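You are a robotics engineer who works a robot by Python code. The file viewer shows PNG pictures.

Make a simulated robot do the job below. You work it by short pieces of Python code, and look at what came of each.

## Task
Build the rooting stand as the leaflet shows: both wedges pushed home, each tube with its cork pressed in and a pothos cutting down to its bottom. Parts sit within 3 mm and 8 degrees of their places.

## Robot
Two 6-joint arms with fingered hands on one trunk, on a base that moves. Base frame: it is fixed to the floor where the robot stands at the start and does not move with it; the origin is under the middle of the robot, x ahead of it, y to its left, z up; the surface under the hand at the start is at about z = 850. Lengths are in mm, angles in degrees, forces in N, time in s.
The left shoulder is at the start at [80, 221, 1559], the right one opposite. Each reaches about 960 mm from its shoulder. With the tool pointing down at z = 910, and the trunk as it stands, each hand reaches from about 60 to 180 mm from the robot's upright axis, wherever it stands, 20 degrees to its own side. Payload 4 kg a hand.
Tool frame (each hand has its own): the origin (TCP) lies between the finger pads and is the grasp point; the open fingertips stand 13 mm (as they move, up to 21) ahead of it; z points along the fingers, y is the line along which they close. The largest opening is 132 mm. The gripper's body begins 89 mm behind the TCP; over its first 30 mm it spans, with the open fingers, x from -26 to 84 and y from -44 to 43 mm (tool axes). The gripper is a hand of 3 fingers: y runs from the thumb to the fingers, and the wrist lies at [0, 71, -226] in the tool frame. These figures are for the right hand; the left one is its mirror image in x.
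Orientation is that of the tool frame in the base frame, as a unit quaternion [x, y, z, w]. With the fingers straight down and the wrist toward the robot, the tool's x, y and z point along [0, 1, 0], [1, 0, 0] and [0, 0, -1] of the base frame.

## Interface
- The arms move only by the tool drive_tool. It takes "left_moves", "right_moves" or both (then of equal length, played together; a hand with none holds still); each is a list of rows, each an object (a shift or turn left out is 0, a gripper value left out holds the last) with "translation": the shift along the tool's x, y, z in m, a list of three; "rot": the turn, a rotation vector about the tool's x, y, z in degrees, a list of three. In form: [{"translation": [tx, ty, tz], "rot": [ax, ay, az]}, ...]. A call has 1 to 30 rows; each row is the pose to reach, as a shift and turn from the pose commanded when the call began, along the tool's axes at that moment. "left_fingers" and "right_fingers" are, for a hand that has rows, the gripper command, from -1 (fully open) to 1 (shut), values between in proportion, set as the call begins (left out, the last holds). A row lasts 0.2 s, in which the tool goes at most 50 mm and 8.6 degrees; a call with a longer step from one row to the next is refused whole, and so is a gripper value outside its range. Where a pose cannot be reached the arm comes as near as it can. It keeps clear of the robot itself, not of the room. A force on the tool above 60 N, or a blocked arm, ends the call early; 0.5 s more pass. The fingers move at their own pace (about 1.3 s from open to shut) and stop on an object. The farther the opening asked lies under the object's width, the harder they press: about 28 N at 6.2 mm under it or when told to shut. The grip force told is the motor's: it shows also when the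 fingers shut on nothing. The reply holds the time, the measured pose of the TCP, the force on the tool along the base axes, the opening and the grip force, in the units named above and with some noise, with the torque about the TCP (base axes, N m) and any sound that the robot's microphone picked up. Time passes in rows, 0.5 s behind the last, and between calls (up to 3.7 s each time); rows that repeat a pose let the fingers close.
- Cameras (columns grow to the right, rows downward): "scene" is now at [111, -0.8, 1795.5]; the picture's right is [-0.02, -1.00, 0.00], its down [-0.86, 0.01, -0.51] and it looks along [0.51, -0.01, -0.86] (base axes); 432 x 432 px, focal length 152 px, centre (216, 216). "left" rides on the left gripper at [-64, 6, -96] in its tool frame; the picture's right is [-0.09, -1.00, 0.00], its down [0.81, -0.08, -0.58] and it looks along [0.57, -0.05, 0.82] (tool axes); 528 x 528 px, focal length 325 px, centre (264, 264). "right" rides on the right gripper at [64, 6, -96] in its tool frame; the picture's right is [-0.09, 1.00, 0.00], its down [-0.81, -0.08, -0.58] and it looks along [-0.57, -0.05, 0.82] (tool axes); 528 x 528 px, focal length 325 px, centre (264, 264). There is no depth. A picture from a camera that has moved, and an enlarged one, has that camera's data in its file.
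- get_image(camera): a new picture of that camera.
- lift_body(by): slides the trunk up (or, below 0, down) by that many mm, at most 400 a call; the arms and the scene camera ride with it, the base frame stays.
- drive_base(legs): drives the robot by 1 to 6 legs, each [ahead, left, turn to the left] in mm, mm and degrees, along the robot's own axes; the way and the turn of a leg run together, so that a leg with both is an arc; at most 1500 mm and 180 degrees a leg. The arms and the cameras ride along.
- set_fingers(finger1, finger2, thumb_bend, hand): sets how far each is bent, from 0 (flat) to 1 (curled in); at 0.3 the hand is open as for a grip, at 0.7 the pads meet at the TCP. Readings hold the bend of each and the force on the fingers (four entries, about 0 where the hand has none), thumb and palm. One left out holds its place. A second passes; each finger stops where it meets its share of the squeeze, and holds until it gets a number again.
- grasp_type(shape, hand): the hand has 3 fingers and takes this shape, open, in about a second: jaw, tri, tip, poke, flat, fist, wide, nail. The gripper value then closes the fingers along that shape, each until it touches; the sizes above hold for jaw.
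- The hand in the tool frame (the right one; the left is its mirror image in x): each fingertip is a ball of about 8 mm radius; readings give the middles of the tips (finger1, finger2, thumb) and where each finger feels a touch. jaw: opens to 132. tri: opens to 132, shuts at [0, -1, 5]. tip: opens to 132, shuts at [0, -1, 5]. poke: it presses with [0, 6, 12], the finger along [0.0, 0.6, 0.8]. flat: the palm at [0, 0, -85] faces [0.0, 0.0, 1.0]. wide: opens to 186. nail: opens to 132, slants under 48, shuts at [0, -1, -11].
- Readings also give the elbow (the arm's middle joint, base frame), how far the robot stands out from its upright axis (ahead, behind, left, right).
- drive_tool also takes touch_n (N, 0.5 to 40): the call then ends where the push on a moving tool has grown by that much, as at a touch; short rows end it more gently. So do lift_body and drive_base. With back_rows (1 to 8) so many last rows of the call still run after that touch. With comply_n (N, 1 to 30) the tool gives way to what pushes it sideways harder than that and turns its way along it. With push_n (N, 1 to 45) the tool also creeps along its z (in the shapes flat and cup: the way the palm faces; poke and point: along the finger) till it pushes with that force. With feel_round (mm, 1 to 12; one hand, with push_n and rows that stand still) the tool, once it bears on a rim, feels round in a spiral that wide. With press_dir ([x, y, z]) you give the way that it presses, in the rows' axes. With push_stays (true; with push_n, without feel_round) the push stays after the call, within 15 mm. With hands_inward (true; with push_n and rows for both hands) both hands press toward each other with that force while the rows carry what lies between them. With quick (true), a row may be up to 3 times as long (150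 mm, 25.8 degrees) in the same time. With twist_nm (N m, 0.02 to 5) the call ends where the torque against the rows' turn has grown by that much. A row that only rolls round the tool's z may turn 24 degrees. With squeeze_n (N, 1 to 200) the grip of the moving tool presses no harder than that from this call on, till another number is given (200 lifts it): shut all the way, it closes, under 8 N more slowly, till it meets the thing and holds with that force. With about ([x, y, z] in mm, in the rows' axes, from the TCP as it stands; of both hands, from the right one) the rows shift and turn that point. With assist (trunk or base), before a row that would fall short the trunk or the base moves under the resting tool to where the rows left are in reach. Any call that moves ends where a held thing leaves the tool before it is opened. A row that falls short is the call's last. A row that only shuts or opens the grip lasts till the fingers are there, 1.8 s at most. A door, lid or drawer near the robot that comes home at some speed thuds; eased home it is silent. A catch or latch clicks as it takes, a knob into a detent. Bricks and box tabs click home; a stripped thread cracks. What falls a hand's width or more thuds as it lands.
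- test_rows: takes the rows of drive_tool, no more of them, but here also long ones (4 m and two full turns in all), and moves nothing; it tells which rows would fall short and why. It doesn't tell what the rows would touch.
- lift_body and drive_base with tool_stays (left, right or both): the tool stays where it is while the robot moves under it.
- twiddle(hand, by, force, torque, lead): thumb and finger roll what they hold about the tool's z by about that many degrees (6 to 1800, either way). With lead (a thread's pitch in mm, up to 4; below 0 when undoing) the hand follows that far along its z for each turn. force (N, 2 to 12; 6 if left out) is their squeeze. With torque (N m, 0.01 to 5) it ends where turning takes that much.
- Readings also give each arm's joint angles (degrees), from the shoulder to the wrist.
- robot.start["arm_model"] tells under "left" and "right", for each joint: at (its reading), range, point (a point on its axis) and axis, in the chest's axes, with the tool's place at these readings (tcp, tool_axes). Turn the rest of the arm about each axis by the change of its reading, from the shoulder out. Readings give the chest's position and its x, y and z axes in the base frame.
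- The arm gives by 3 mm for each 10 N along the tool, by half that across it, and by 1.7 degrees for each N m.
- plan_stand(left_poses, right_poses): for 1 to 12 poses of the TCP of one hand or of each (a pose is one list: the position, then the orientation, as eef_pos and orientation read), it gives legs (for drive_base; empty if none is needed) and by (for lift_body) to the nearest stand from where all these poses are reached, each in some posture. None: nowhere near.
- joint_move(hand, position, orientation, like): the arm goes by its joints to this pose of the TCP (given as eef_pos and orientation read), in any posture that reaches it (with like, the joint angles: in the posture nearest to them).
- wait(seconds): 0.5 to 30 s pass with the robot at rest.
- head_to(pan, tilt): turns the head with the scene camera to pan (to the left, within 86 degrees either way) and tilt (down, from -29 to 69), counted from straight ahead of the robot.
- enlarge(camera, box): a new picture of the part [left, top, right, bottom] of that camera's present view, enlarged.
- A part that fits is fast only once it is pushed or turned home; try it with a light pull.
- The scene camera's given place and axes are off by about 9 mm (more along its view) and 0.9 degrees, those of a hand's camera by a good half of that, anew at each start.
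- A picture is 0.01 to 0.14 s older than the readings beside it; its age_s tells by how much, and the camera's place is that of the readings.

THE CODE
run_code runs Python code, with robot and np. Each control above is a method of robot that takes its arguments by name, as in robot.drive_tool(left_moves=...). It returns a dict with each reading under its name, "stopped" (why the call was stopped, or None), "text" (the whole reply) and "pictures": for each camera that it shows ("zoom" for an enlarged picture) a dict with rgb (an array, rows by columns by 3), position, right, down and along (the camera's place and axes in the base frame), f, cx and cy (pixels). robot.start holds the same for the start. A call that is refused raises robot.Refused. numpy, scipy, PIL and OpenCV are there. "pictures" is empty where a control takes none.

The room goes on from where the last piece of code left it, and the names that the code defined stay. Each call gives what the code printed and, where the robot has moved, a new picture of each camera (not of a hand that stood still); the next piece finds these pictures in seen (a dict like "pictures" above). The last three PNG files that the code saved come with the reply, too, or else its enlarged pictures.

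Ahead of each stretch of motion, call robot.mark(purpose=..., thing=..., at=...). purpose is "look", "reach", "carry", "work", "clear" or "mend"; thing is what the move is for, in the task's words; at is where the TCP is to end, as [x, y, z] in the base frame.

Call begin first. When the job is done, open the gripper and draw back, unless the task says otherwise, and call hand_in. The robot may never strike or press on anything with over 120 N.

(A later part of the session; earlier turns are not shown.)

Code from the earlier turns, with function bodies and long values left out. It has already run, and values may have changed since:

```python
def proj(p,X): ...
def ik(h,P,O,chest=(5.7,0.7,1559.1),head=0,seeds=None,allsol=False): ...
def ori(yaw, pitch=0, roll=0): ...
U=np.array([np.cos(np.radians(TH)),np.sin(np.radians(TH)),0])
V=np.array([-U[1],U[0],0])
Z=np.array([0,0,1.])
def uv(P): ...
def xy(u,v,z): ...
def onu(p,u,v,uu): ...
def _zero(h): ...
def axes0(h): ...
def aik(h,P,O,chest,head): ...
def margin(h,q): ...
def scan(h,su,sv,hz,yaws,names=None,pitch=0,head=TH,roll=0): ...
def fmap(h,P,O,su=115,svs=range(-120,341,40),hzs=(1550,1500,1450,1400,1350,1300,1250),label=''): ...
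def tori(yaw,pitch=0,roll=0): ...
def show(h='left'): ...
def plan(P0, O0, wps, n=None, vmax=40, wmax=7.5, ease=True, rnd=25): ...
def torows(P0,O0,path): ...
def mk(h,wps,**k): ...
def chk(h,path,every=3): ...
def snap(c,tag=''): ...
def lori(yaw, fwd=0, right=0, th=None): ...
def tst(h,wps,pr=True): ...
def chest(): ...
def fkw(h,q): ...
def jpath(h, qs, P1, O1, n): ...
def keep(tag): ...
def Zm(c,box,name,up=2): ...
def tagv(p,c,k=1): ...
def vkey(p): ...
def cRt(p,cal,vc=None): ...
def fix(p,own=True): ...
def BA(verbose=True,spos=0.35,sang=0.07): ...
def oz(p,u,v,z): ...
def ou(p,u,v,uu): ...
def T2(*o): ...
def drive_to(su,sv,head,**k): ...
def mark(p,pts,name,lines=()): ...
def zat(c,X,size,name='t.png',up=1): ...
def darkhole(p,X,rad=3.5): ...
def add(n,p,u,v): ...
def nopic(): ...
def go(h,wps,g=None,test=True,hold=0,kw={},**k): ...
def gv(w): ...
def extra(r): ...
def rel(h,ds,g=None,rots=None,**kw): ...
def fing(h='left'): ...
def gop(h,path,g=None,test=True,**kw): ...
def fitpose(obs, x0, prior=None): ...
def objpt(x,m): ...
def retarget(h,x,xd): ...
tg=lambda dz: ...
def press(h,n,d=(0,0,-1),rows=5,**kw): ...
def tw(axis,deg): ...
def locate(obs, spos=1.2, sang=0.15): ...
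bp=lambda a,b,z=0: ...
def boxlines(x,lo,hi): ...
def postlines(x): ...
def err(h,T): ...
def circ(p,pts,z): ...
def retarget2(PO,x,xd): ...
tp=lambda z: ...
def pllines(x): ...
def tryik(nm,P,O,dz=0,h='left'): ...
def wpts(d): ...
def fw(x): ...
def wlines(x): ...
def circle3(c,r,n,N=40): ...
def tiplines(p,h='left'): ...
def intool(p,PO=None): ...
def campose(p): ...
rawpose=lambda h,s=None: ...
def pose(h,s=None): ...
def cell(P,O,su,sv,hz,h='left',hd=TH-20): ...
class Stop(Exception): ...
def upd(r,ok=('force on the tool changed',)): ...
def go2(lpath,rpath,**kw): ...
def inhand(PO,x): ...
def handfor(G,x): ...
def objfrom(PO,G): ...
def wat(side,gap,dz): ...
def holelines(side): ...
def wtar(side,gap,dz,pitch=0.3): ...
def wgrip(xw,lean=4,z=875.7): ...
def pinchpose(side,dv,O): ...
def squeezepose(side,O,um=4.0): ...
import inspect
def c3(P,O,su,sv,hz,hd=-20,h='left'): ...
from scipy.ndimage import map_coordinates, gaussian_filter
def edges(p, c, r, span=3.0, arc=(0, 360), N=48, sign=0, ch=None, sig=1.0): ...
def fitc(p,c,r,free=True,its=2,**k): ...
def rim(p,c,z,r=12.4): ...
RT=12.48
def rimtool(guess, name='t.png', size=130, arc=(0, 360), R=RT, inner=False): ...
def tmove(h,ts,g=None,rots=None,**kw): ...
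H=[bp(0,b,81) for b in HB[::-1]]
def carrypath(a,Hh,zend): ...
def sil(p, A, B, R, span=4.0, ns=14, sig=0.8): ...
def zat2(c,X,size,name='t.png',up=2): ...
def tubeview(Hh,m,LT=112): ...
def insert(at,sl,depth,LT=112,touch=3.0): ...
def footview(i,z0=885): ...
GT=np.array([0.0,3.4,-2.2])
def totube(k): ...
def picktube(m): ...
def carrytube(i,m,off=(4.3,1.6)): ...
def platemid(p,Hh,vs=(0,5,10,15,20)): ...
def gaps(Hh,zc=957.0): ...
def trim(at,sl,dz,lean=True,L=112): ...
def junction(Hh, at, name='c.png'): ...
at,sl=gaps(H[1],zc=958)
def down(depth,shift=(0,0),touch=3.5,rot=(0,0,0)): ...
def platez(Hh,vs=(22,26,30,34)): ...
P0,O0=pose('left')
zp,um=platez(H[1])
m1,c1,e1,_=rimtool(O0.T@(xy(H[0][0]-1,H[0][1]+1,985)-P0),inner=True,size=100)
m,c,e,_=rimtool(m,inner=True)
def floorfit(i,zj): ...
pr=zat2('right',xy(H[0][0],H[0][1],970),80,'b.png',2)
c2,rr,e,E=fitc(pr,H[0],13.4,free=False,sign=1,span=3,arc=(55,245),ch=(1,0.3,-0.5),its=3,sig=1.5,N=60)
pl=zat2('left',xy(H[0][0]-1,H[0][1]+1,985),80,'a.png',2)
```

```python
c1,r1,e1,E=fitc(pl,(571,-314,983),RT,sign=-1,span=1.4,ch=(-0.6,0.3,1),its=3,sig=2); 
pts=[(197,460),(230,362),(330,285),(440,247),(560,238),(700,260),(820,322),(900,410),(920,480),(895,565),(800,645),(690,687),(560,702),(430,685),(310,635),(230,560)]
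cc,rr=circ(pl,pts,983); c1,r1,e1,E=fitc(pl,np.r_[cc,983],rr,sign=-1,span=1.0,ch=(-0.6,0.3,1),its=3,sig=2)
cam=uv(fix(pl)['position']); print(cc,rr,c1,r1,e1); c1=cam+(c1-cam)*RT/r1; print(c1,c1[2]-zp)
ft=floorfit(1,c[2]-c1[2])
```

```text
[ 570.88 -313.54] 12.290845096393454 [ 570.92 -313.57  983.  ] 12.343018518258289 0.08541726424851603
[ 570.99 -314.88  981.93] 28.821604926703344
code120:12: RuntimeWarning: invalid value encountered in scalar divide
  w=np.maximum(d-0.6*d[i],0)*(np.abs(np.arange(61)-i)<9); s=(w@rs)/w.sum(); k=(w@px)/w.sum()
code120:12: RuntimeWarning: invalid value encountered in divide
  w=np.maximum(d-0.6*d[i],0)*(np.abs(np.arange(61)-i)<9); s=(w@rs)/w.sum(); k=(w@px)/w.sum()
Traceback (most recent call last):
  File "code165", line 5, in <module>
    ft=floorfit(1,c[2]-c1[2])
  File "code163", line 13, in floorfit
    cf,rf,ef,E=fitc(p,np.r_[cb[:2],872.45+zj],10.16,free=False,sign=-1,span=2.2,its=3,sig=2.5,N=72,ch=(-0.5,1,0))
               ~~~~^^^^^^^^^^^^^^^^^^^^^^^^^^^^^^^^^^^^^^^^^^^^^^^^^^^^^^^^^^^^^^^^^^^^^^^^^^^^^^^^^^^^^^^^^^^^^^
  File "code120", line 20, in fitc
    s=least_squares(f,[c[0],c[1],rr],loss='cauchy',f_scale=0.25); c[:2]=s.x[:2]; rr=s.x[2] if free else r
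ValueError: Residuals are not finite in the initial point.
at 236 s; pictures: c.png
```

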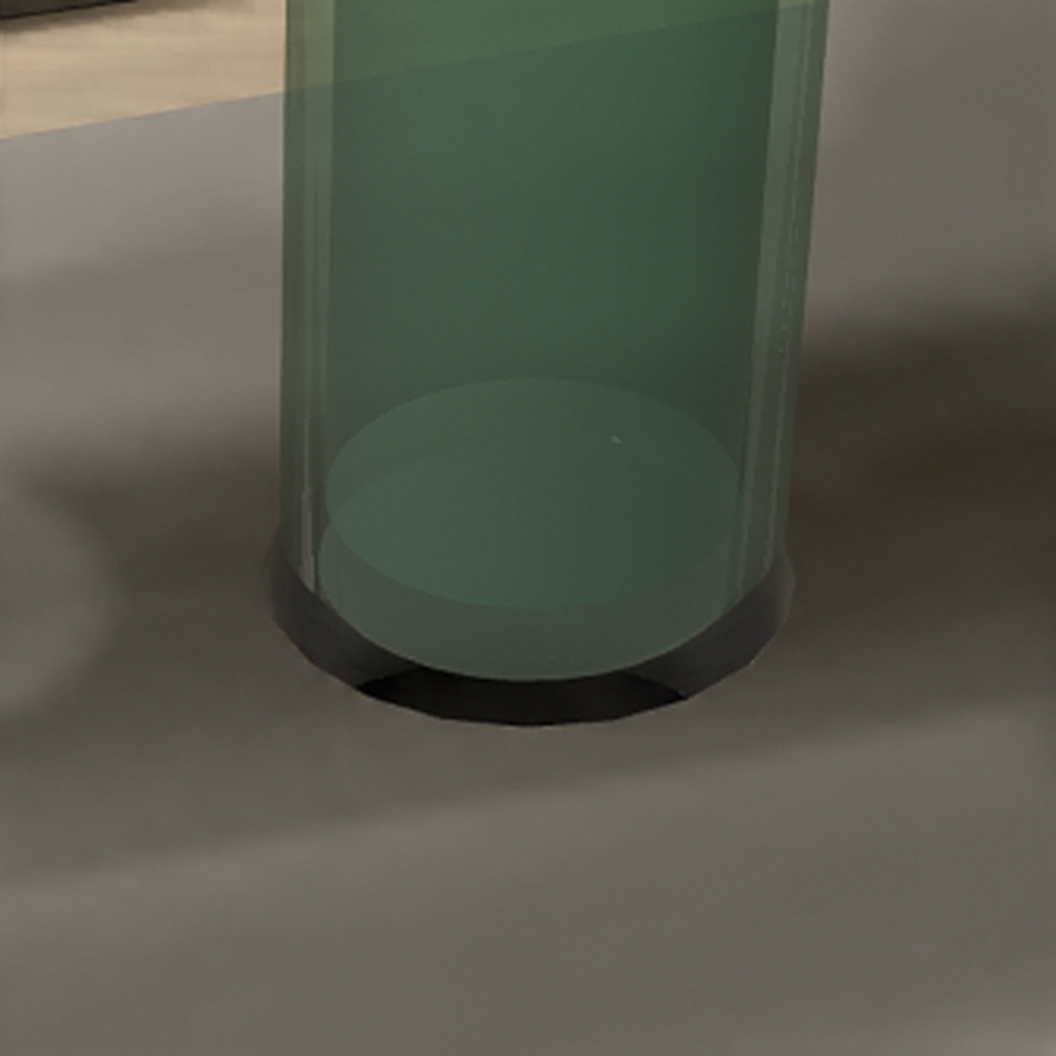

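```python
_e=inspect.getsource(edges).replace("if 1<i<59:","if 1<i<59 and d[i]>0:"); exec(_e)
def stack(j):
    p=zat2('left',xy(*H[j]),130,'t.png',2)
    um,wd,sp=platemid(p,H[j],(-6,-3,0,3,6))
    cb,rb,eb,E=fitc(p,np.r_[H[j][:2],872.45]+[-1,1.5,0],13.2,sign=1,span=2.0,its=3,sig=1.5)
    mark(p,[],'t.png',[circle3(xy(*cb),rb,Z)])
    print('plate mid',round(um-H[j][0],2),'base hole',(cb-H[j])[:2].round(2),round(rb,2),round(eb,2)); return um-cb[0]
du=stack(2); print(du)
```

```text
plate mid -0.48 base hole [-0.38  1.27] 13.13 0.05
-0.098156607298165
at 236 s; pictures: t.png
```

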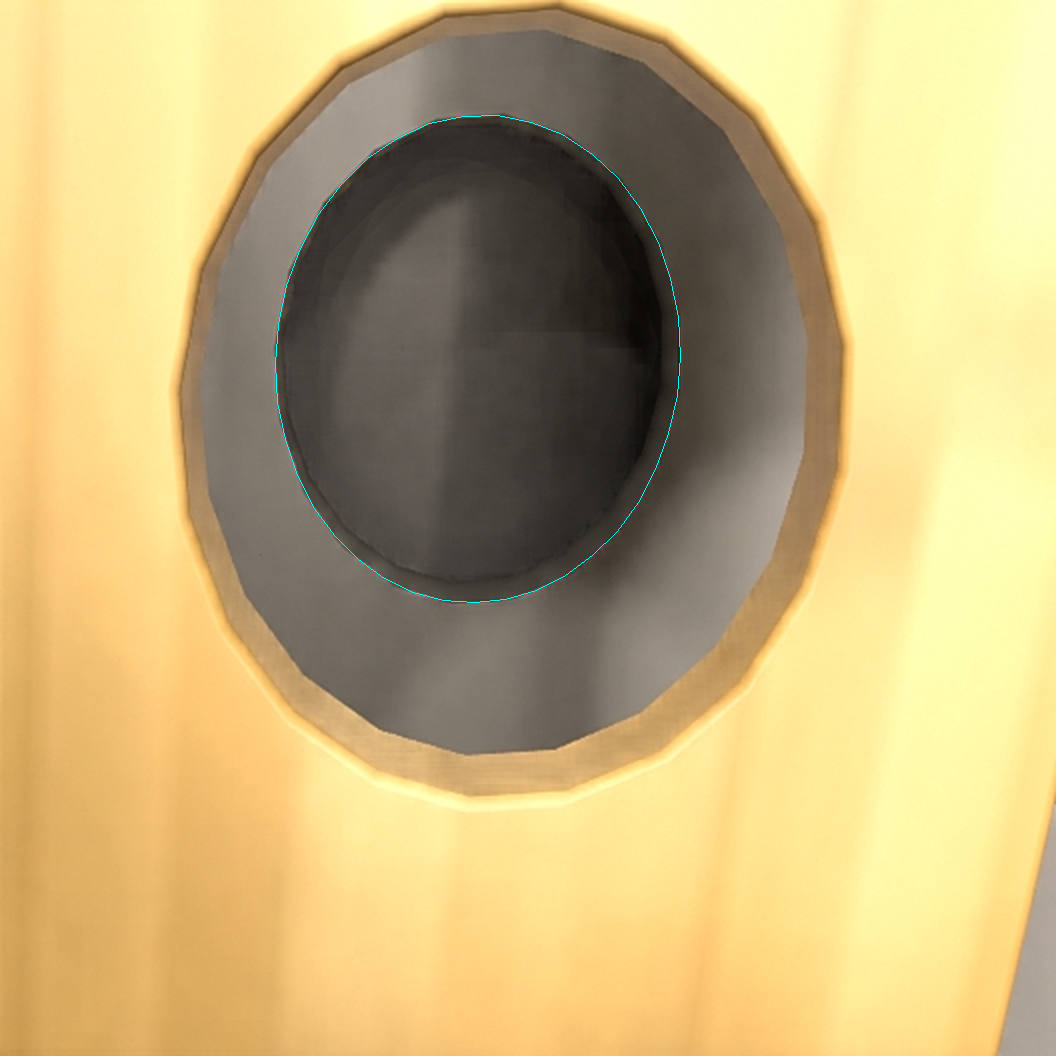

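```python
def seat(depth,shift=(0,0),rot=(0,0,0)):
    zs=list(np.arange(-4,-depth+2,-4.0))+[-depth]
    r=rel('left',[(shift[0],shift[1],z) for z in zs],rots=[rot]*len(zs),touch_n=3.0); fing(); return r
seat(16.5)
m,c,e,p=rimtool(m,inner=True); print('held',m,c,e)
pr=zat2('right',xy(H[1][0],H[1][1],874),50,'c.png',2)
```

```text
t=237.1 stop=stopped in row 4 (left hand): the force on the tool changed by as much as was asked; the commanded pose now lies on the row's line, as far along as the tool got left uvz=[ 571.1  -256.49  980.77] F=[0.81 0.01 0.4 ] M=[ 0.    0.   -0.01] gap=20.0 grip=16.4 q=[-41.7, 29.8, 0.0, 77.2, -33.7, -85.9, -122.0] z=[-0.01 -0.01 -1.  ] y=[-1.    0.    0.01]
  > stopped in row 4 (left hand): the force on the tool changed by as much as was asked; the commanded pose now lies on the row's line, as far along as the tool got
[[-12.0, 14.5, 3.9], [11.5, 15.4, 3.2], [-0.3, -15.9, 2.9]] [6.5, 10.2, 0.0, 0.1, 13.8, 0.1] {'left_touch': [[-6.6, 11.5, 4.5], [7.6, 11.4, 3.4], [0.6, -11.0, 3.2]]}
held [ 0.32  2.51 -2.98] [ 568.63 -256.76  983.78] 0.03
at 237 s; pictures: scene, left, t.png, c.png
```

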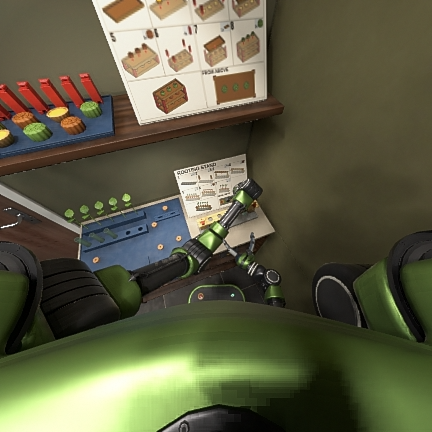

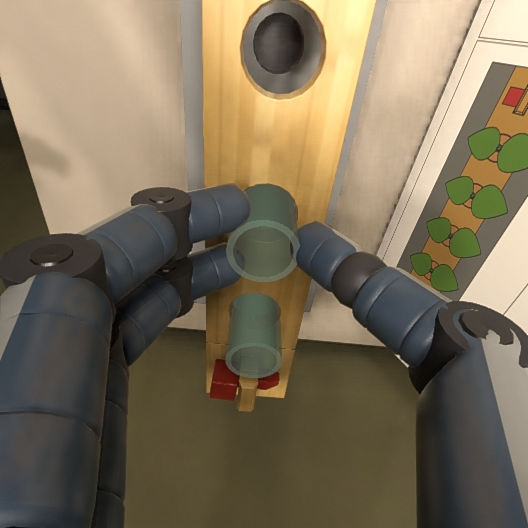

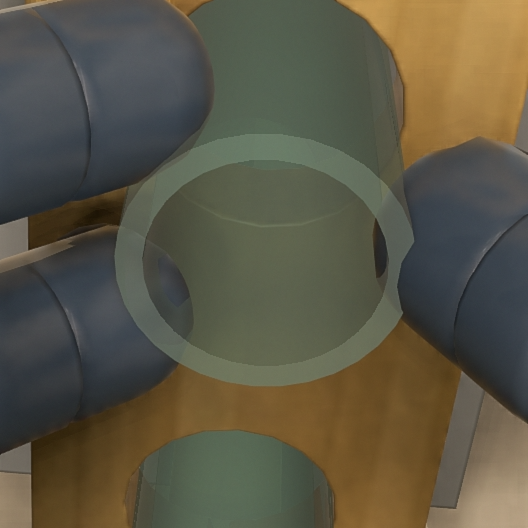

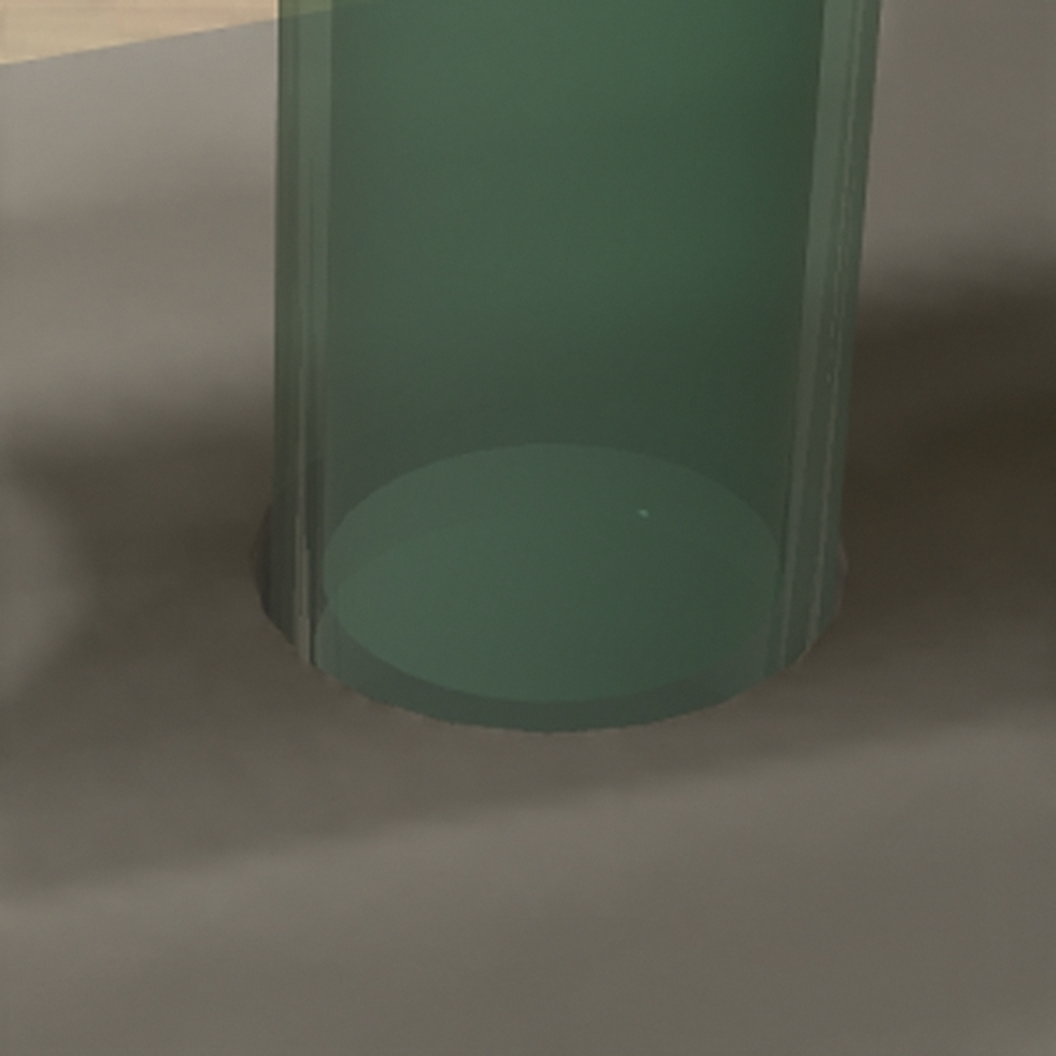

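```python
robot.mark(purpose='mend',thing='tube',at=xy(H[1][0],H[1][1],970).tolist())
r=rel('left',[(0.4,0,1.3),(0.9,0,1.3)])
ft=None
n,off=footview(1,z0=882); pr=zat2('right',xy(H[1][0],H[1][1],874),50,'c.png',2)
```

```text
t=237.6 stop=None left uvz=[ 570.81 -256.69  981.04] F=[0.26 0.34 0.1 ] M=[-0.01 -0.02 -0.01] gap=20.0 grip=17.2 q=[-41.8, 29.9, 0.0, 77.2, -33.7, -86.0, -122.0] z=[-0.01 -0.01 -1.  ] y=[-1.    0.    0.01]
base hole [ 0.38 -0.3   0.  ] 0.08 n [ 0.34  0.94 -0.  ] foot off -0.49 at plate 0.49 k 1.004
plate hole off base hole 0.65
left: plate hole [-1.95  0.83  0.  ] 0.06 rim [-2.74  1.86 30.49] [ 0.25  2.54 -2.87]
at 238 s; pictures: scene, t.png, a.png, c.png
```

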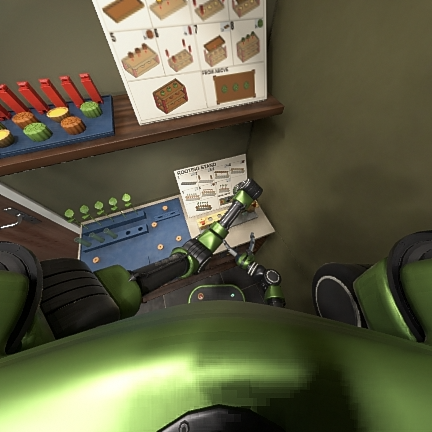

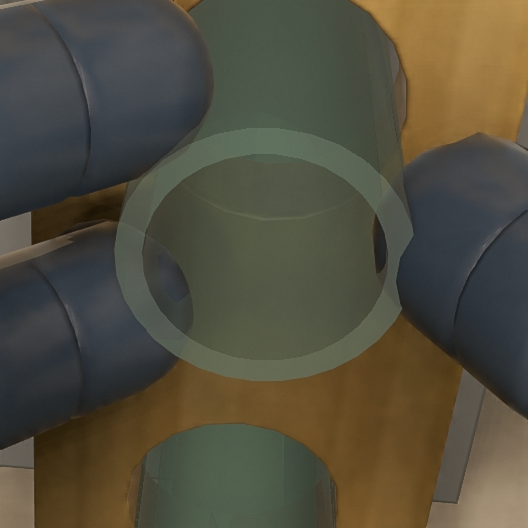

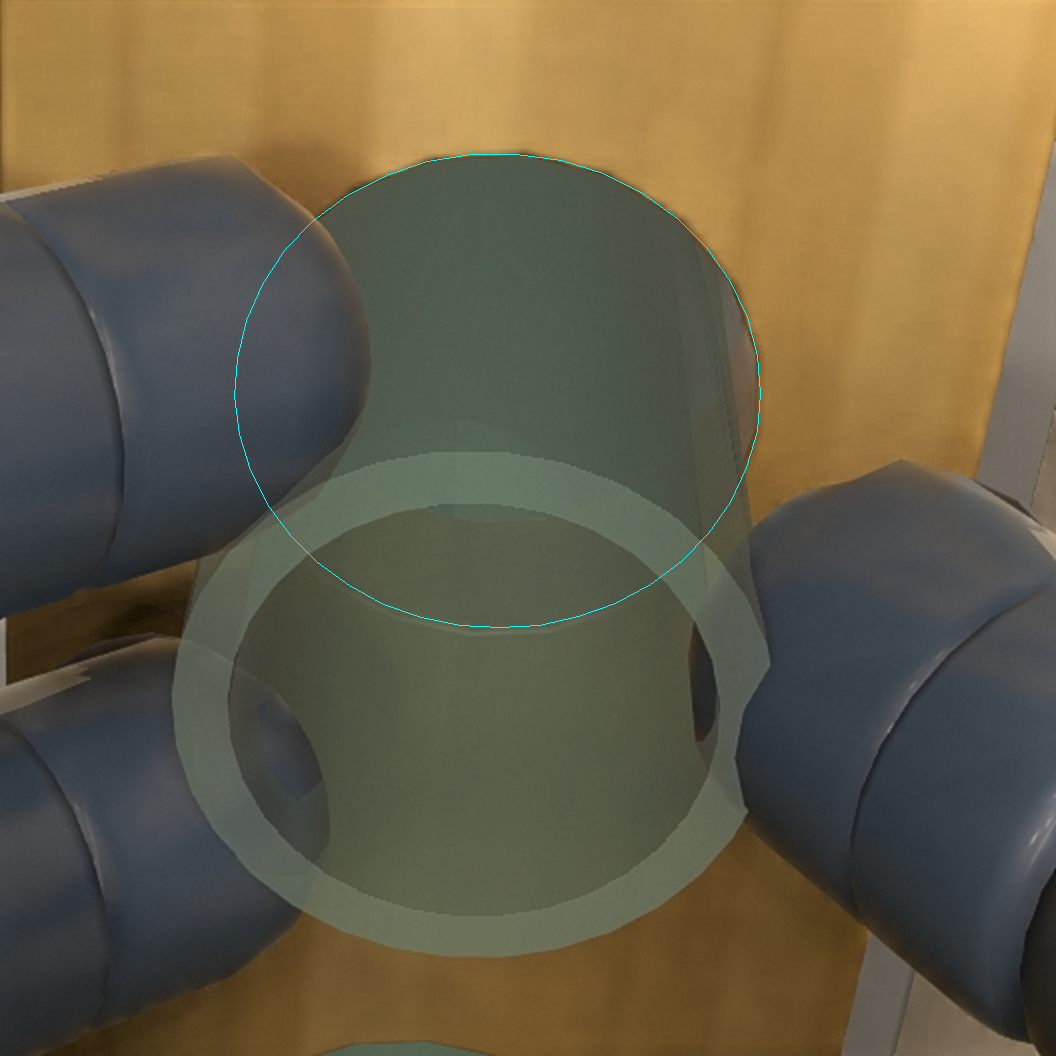

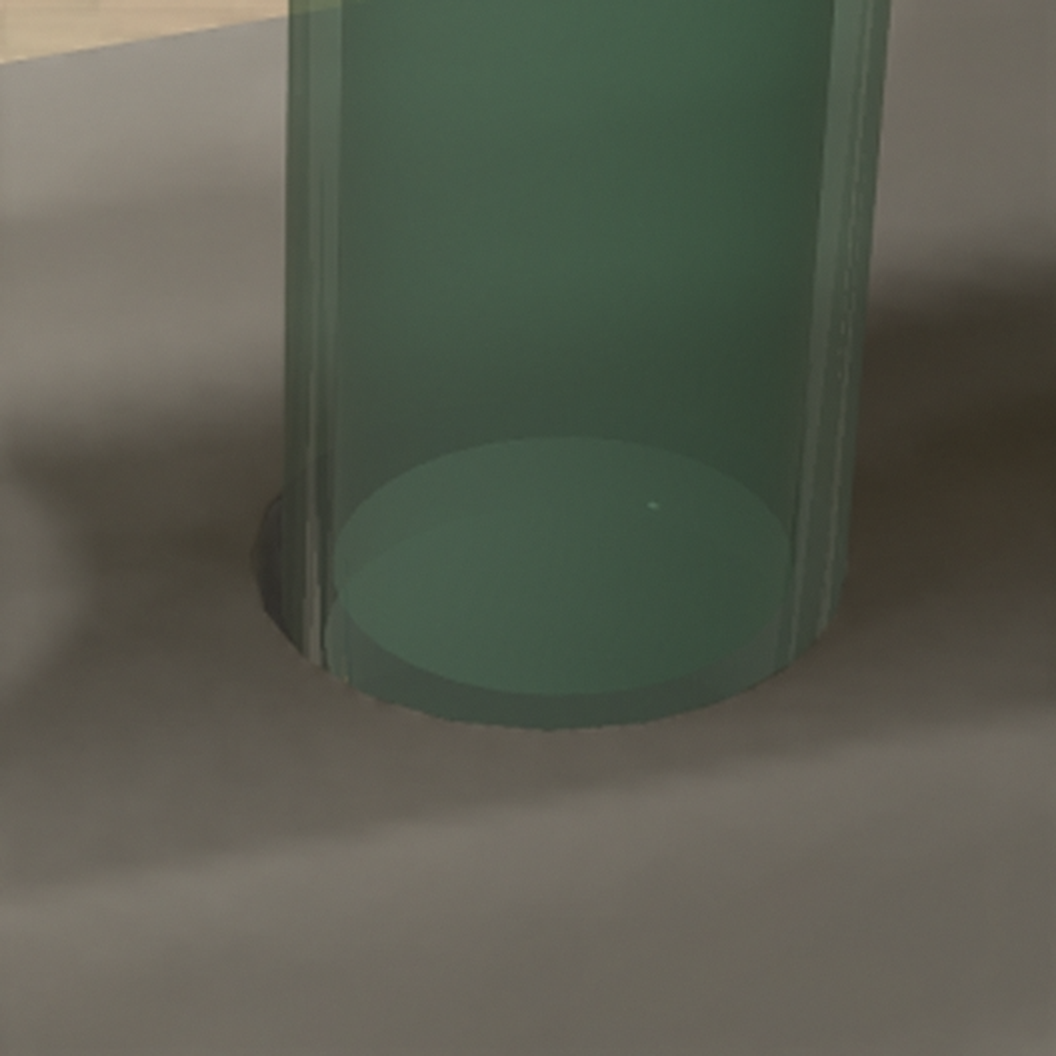

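```python
r=rel('left',[(0.7,0.45,0.1)])
n,off=footview(1,z0=882); pr=zat2('right',xy(H[1][0],H[1][1],874),50,'c.png',2)
```

```text
t=238.3 stop=None left uvz=[ 572.45 -256.89  981.5 ] F=[-0.32  0.87 -0.2 ] M=[-0.    0.01 -0.01] gap=20.0 grip=16.6 q=[-41.6, 30.0, 0.0, 77.1, -33.6, -86.0, -122.1] z=[-0.01 -0.01 -1.  ] y=[-1.    0.    0.01]
base hole [ 0.27 -0.09  0.  ] 0.06 n [ 0.34  0.94 -0.  ] foot off -0.19 at plate 0.79 k 0.997
plate hole off base hole 0.53
left: plate hole [-1.71  0.74  0.  ] 0.06 rim [-1.1   1.58 30.84] [ 0.32  2.54 -2.76]
at 238 s; pictures: scene, t.png, a.png, c.png
```

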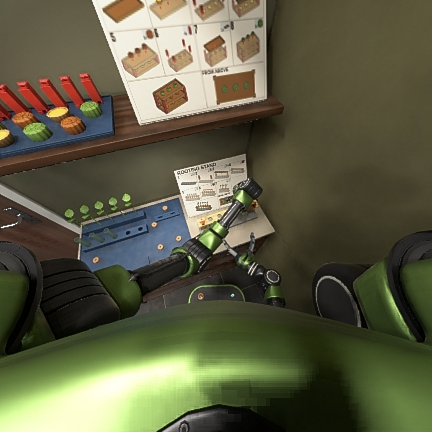

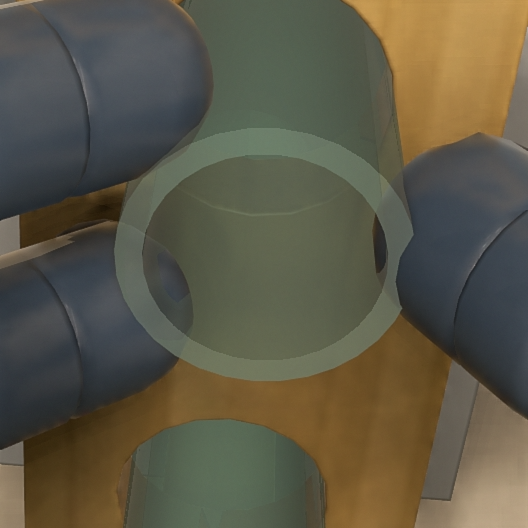

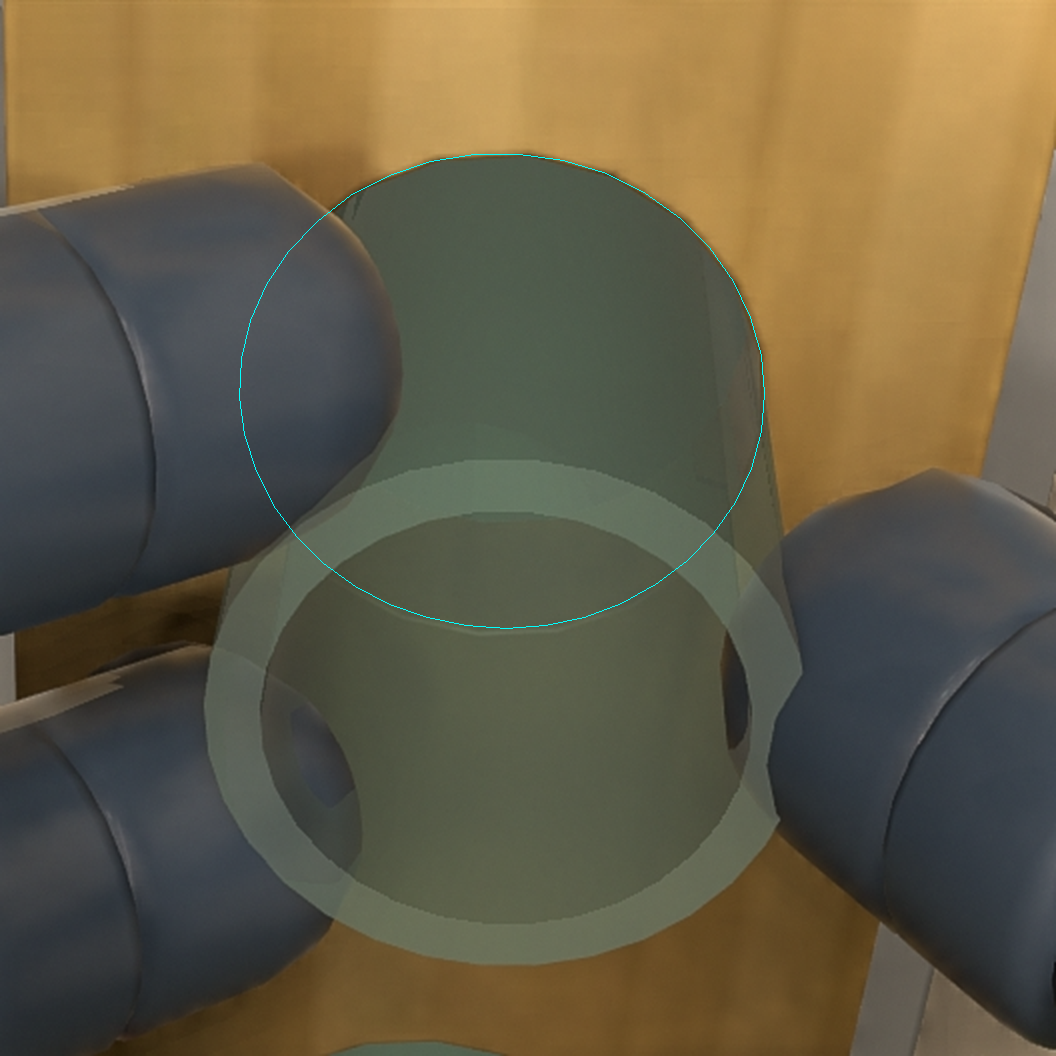

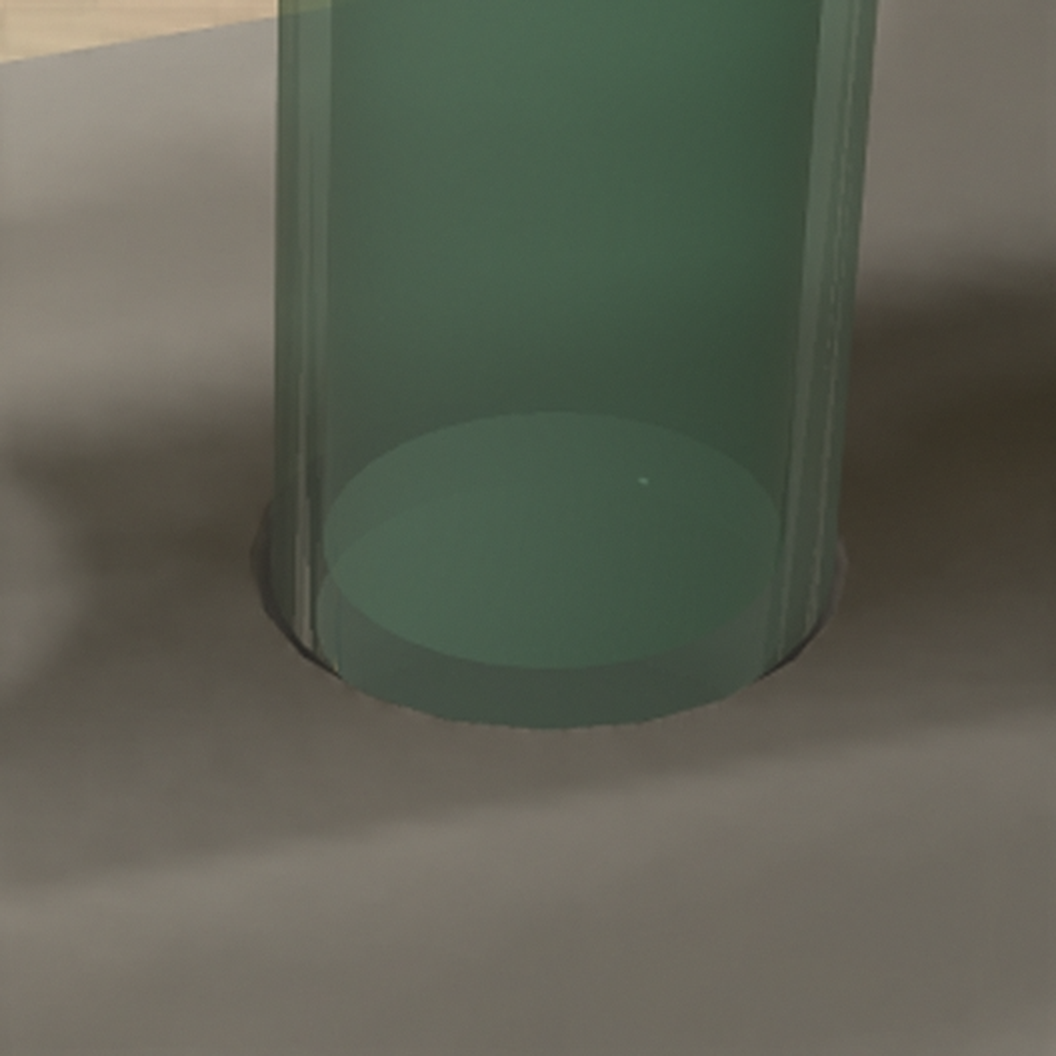

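```python
robot.mark(purpose='carry',thing='tube',at=xy(H[1][0],H[1][1],970).tolist())
zs=[-0.4,-3,-7,-10.5,-12]
r=rel('left',[(-0.45,0.1,z) for z in zs],touch_n=3.0); fing()
m,c,e,p=rimtool(m,inner=True); print('held',m,c,e)
pr=zat2('right',xy(H[1][0],H[1][1],874),50,'c.png',2)
```

```text
t=239.7 stop=None left uvz=[ 570.74 -256.07  971.62] F=[ 0.24 -0.27  1.4 ] M=[0.02 0.   0.01] gap=20.0 grip=16.3 q=[-41.7, 29.6, 0.0, 75.9, -33.8, -84.7, -121.2] z=[-0.01 -0.01 -1.  ] y=[-1.    0.    0.01]
[[-12.0, 14.5, 3.9], [11.5, 15.4, 3.2], [-0.3, -15.9, 2.9]] [6.4, 10.5, 0.1, 0.0, 13.6, 0.0] {'left_touch': [[-7.1, 12.7, 3.8], [8.6, 10.1, 4.3], [1.0, -11.3, 3.4]]}
held [ 0.25  2.57 -3.08] [ 568.2  -256.28  974.72] 0.03
at 240 s; pictures: scene, left, t.png, c.png
```

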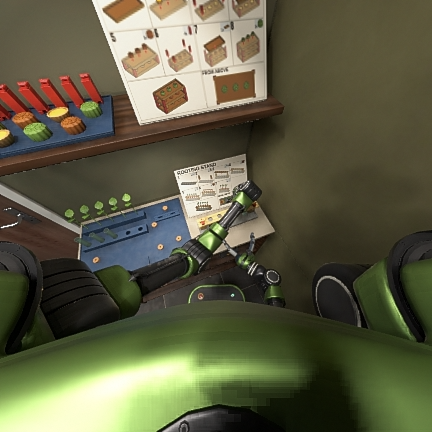

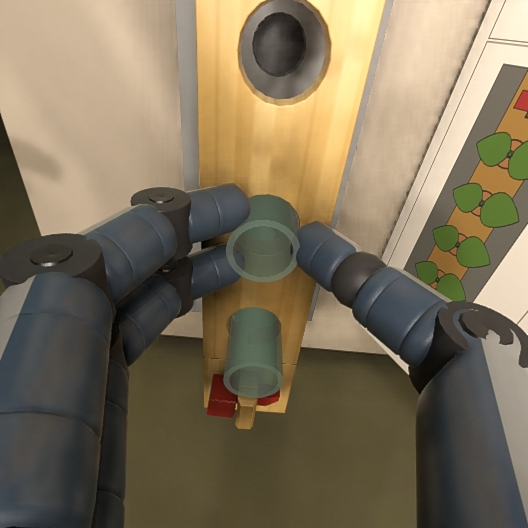

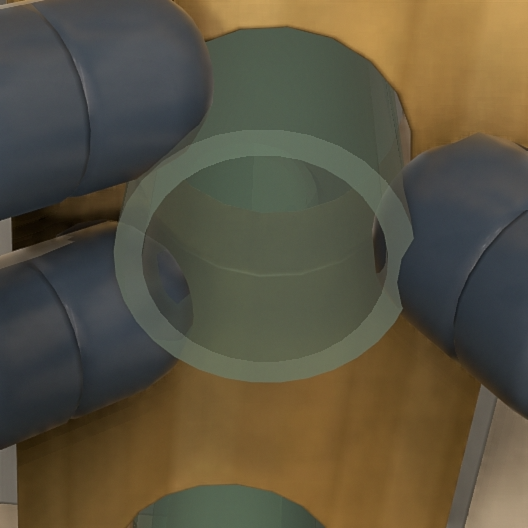

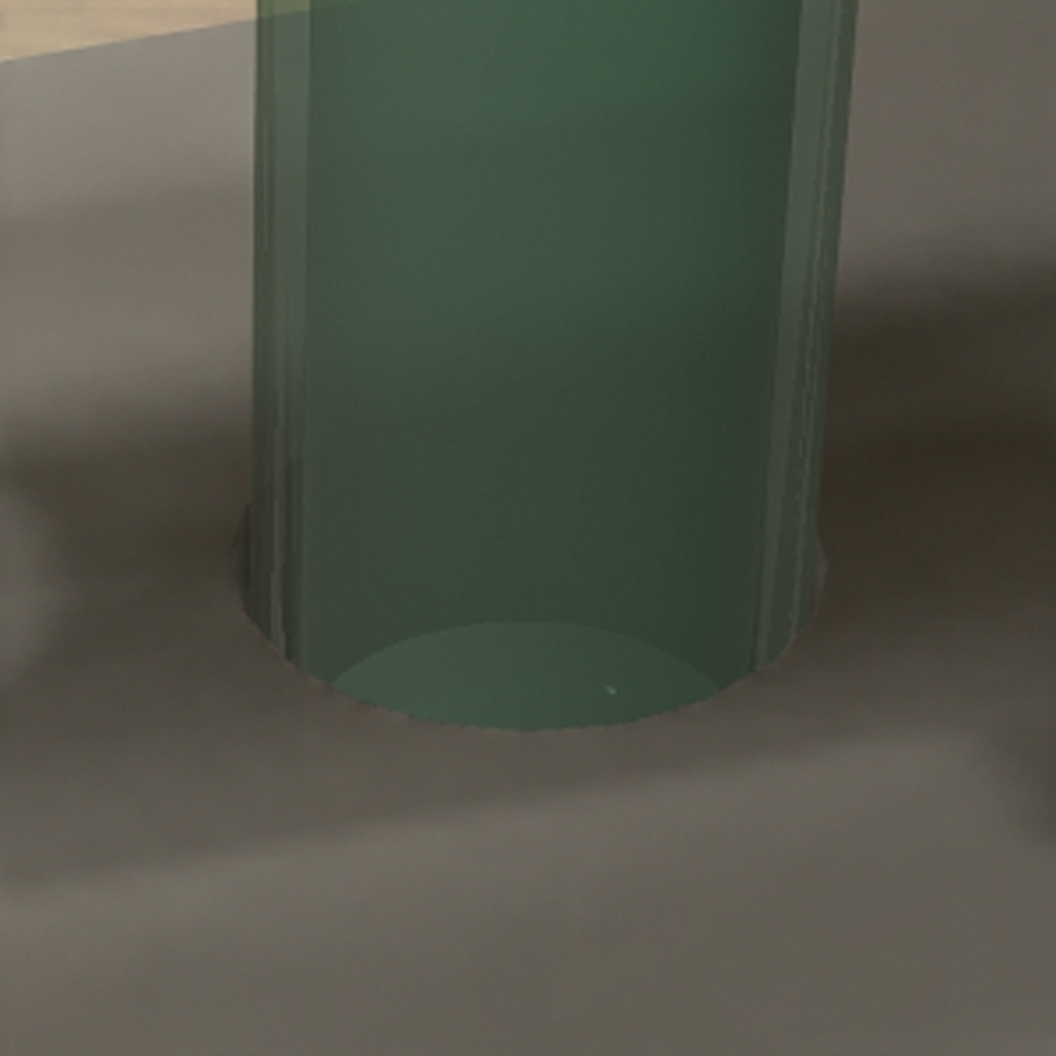

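```python
P0,O0=pose('left'); a=uv(P0)
robot.mark(purpose='clear',thing='tube',at=P0.tolist())
rel('left',[(0,0,0)],g=gv(37))
robot.mark(purpose='mend',thing='tube',at=xy(574,-314,981).tolist())
T=np.array([574.3,-314.2,980.6])-a
rel('left',[(-2,-6,4),(-1.5,-25,9),(-0.5,-48,T[2]),(T[0]*0.3,T[1]+1,T[2]),T])
m,c,e,p=rimtool(GT,inner=True); print('rim',m,c,e)
pr=zat2('right',xy(H[0][0],H[0][1]+28,925),190,'b.png',2)
pr=zat2('right',xy(H[0][0],H[0][1],874),50,'c.png',2)
```

```text
t=241.0 stop=None left uvz=[ 571.36 -257.14  969.41] F=[0.21 0.73 0.1 ] M=[ 0.03  0.03 -0.01] gap=36.0 grip=0.1 q=[-41.7, 29.6, 0.0, 75.8, -33.7, -84.6, -121.1] z=[-0.01 -0.01 -1.  ] y=[-1.    0.    0.01]
t=242.4 stop=None left uvz=[ 575.66 -312.7   978.17] F=[0.21 0.73 0.4 ] M=[ 0.02  0.03 -0.01] gap=36.0 grip=0.0 q=[-43.9, 39.2, 0.0, 60.8, -34.8, -81.4, -116.2] z=[-0.01 -0.01 -1.  ] y=[-1.    0.    0.01]
rim [-11.9    5.42 -14.97] [ 570.43 -300.62  993.07] 0.4
at 242 s; pictures: scene, left, t.png, b.png, c.png
```

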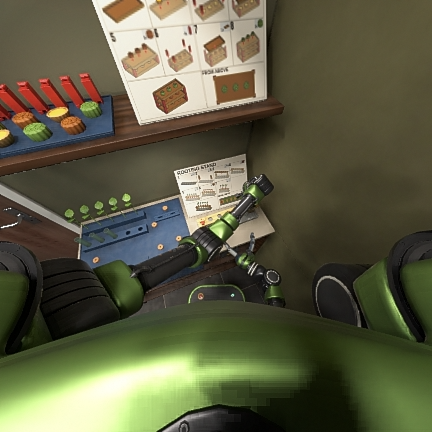

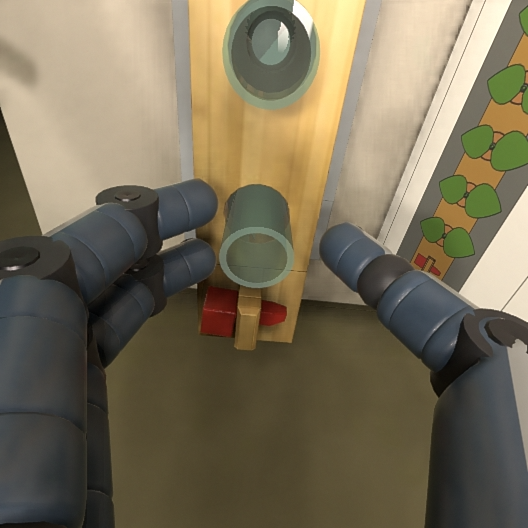

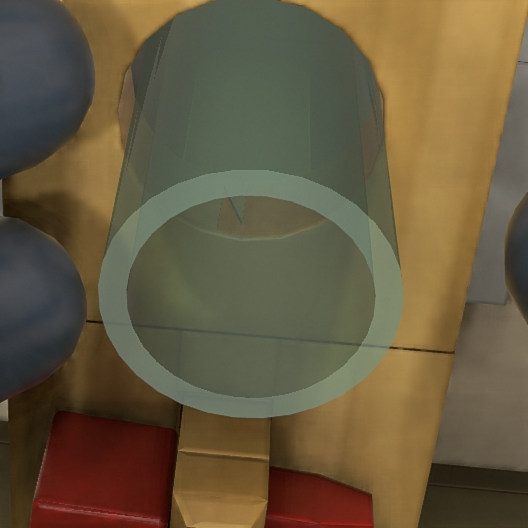

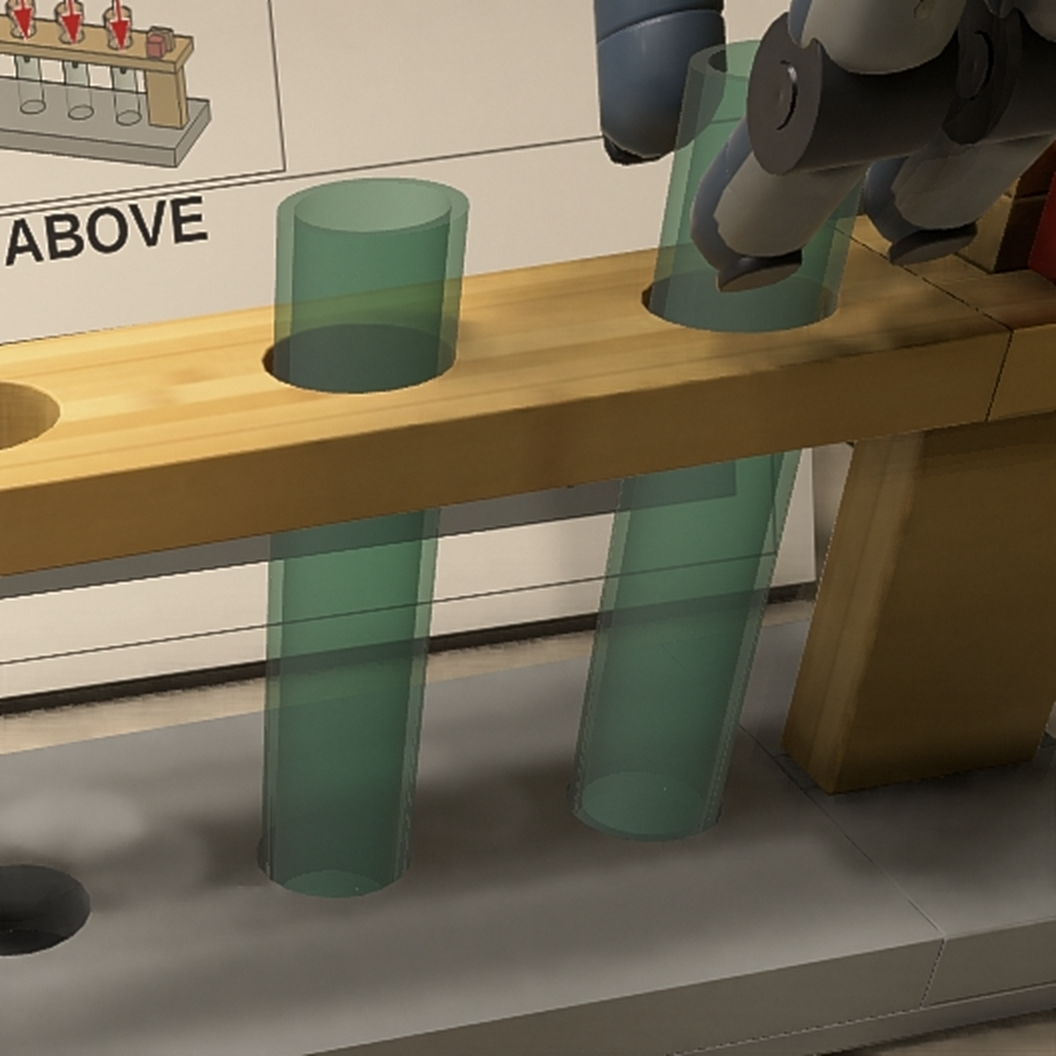

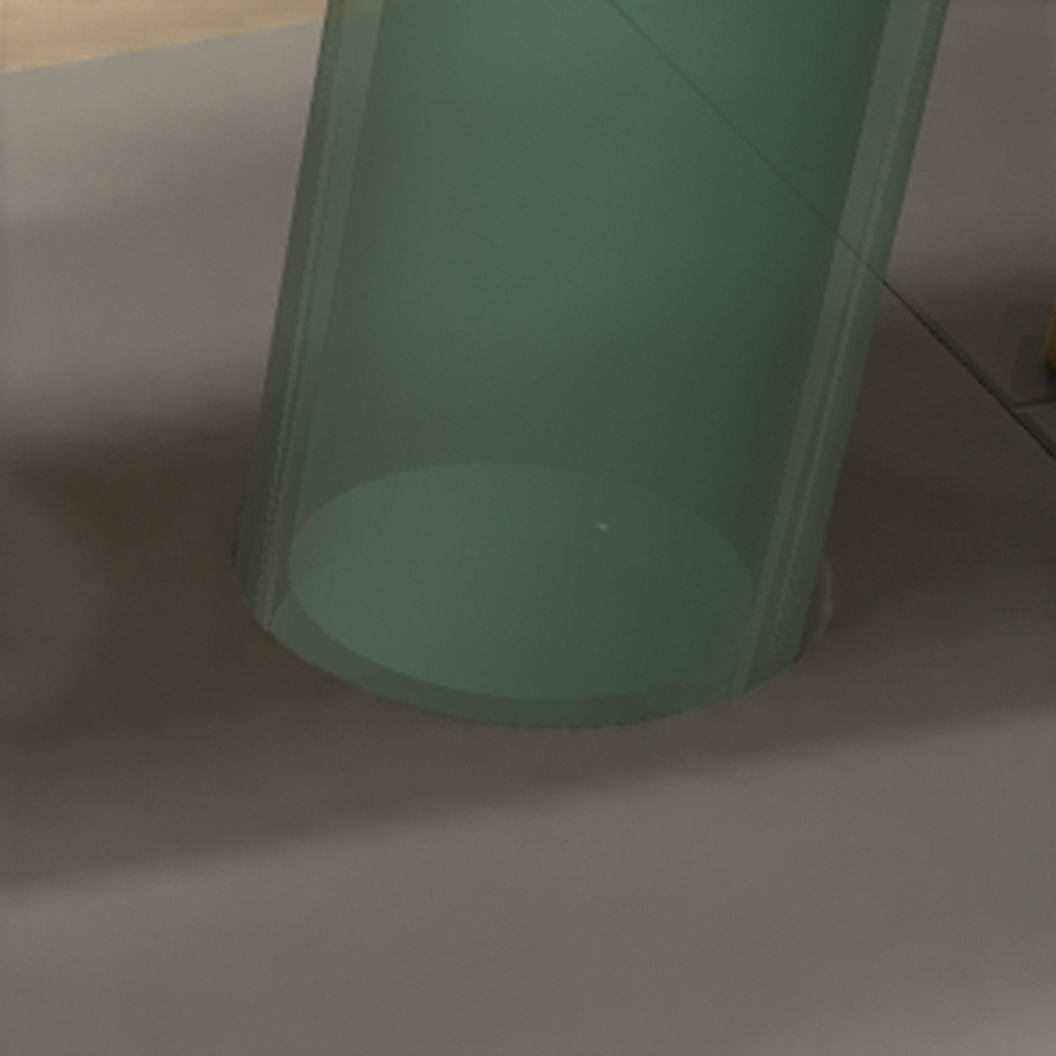

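```python
def ringfind(p,c,r1,r2,span=6,ch=(-0.3,0.6,0.7)):
    # coarse search for a bright ring between radii r1 and r2 on the level plane through c
    q=fix(p); g=gaussian_filter(p['rgb'].astype(float)@np.array(ch),1.0); an=np.linspace(0,2*np.pi,48,endpoint=False); best=(-1e9,)
    D=np.stack([np.cos(an),np.sin(an),0*an],1); M=np.array([U,V,Z])
    def val(cc,r):
        px=proj(q,(cc+r*D)@M); return map_coordinates(g,[px[:,1]-.5,px[:,0]-.5],order=1,mode='nearest')
    for du in np.arange(-span,span+.1,0.4):
        for dv in np.arange(-span,span+.1,0.4):
            cc=np.array(c,float)+[du,dv,0]; s=np.median(np.minimum(val(cc,r1+0.6)-val(cc,r1-0.7),val(cc,r2-0.6)-val(cc,r2+0.7)))+np.mean(np.clip(val(cc,r1+0.6)-val(cc,r1-0.7),-8,8))
            if s>best[0]: best=(s,cc)
    return best[1]
def rimtool(guess,name='t.png',size=130,inner=True,**k_):
    P0,O0=pose('left'); c=uv(P0+O0@np.array(guess,float)); p=zat('left',xy(*c),size,name,1); cam=uv(fix(p)['position'])
    c=ringfind(p,c,10.16,RT)
    for it in range(3):
        c2,rr,e,E=fitc(p,c,10.16,sign=1,span=1.3,ch=(0,1,0)); c=cam+(c2-cam)*10.16/rr
    return O0.T@(xy(*c)-P0),c,round(e,2),p
m,c,e,p=rimtool(GT); print(m,c,e); nopic()
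```

```text
[ 2.1   4.53 -4.42] [ 571.18 -314.74  982.67] 0.05
at 242 s; pictures: t.png, n.png
```

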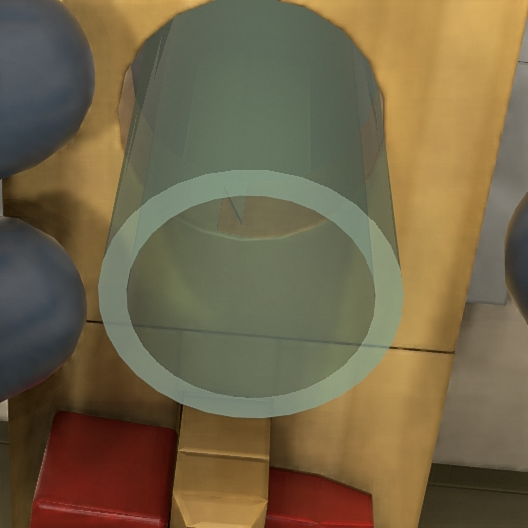

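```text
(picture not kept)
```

```python
tmove('left',[m-np.array([0.5,3.2,-2.4])])
m,c,e,p=rimtool(GT); print(m,c,e)
if abs(m[0])<1.3 and abs(m[1]-3.3)<1.4:
    tmove('left',[(0,0,0)],g=gv(17)); fing()
    m,c,e,p=rimtool(GT); print(m,c,e)
    n,off=footview(0,z0=882); pr=zat2('right',xy(H[0][0],H[0][1],874),50,'c.png',2)
```

```text
t=243.0 stop=None left uvz=[ 575.33 -314.17  981.92] F=[-0.35  0.36  0.2 ] M=[-0.01 -0.    0.01] gap=36.0 grip=0.0 q=[-44.1, 39.4, 0.0, 61.0, -34.9, -81.7, -116.2] z=[-0.01 -0.01 -1.  ] y=[-1.    0.    0.01]
[ 0.26  3.34 -1.64] [ 572.01 -314.4   983.6 ] 0.04
t=244.5 stop=None left uvz=[ 575.07 -314.15  981.79] F=[0.15 0.42 0.  ] M=[0.02 0.06 0.  ] gap=19.9 grip=11.7 q=[-44.1, 39.3, 0.0, 61.0, -34.8, -81.7, -116.3] z=[-0.01 -0.01 -1.  ] y=[-1.    0.    0.01]
[[-11.8, 16.8, 5.2], [11.8, 16.5, 5.4], [-0.5, -15.5, 3.3]] [5.3, 5.0, 0.0, 0.0, 9.6, 0.1] {'left_touch': [[-8.3, 11.8, 4.2], [8.0, 12.0, 3.9], [-0.1, -9.9, 3.2]]}
[ 0.33  3.18 -2.23] [ 571.91 -314.45  984.05] 0.03
base hole [0.06 0.22 0.  ] 0.14 n [ 0.5   0.87 -0.  ] foot off 0.89 at plate -0.09 k 0.997
plate hole off base hole 0.33
left: plate hole [0.04 1.16 0.  ] 0.05 rim [ 0.56  0.35 30.62] [ 0.33  3.19 -2.24]
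at 244 s; pictures: scene, left, t.png, a.png, c.png
```

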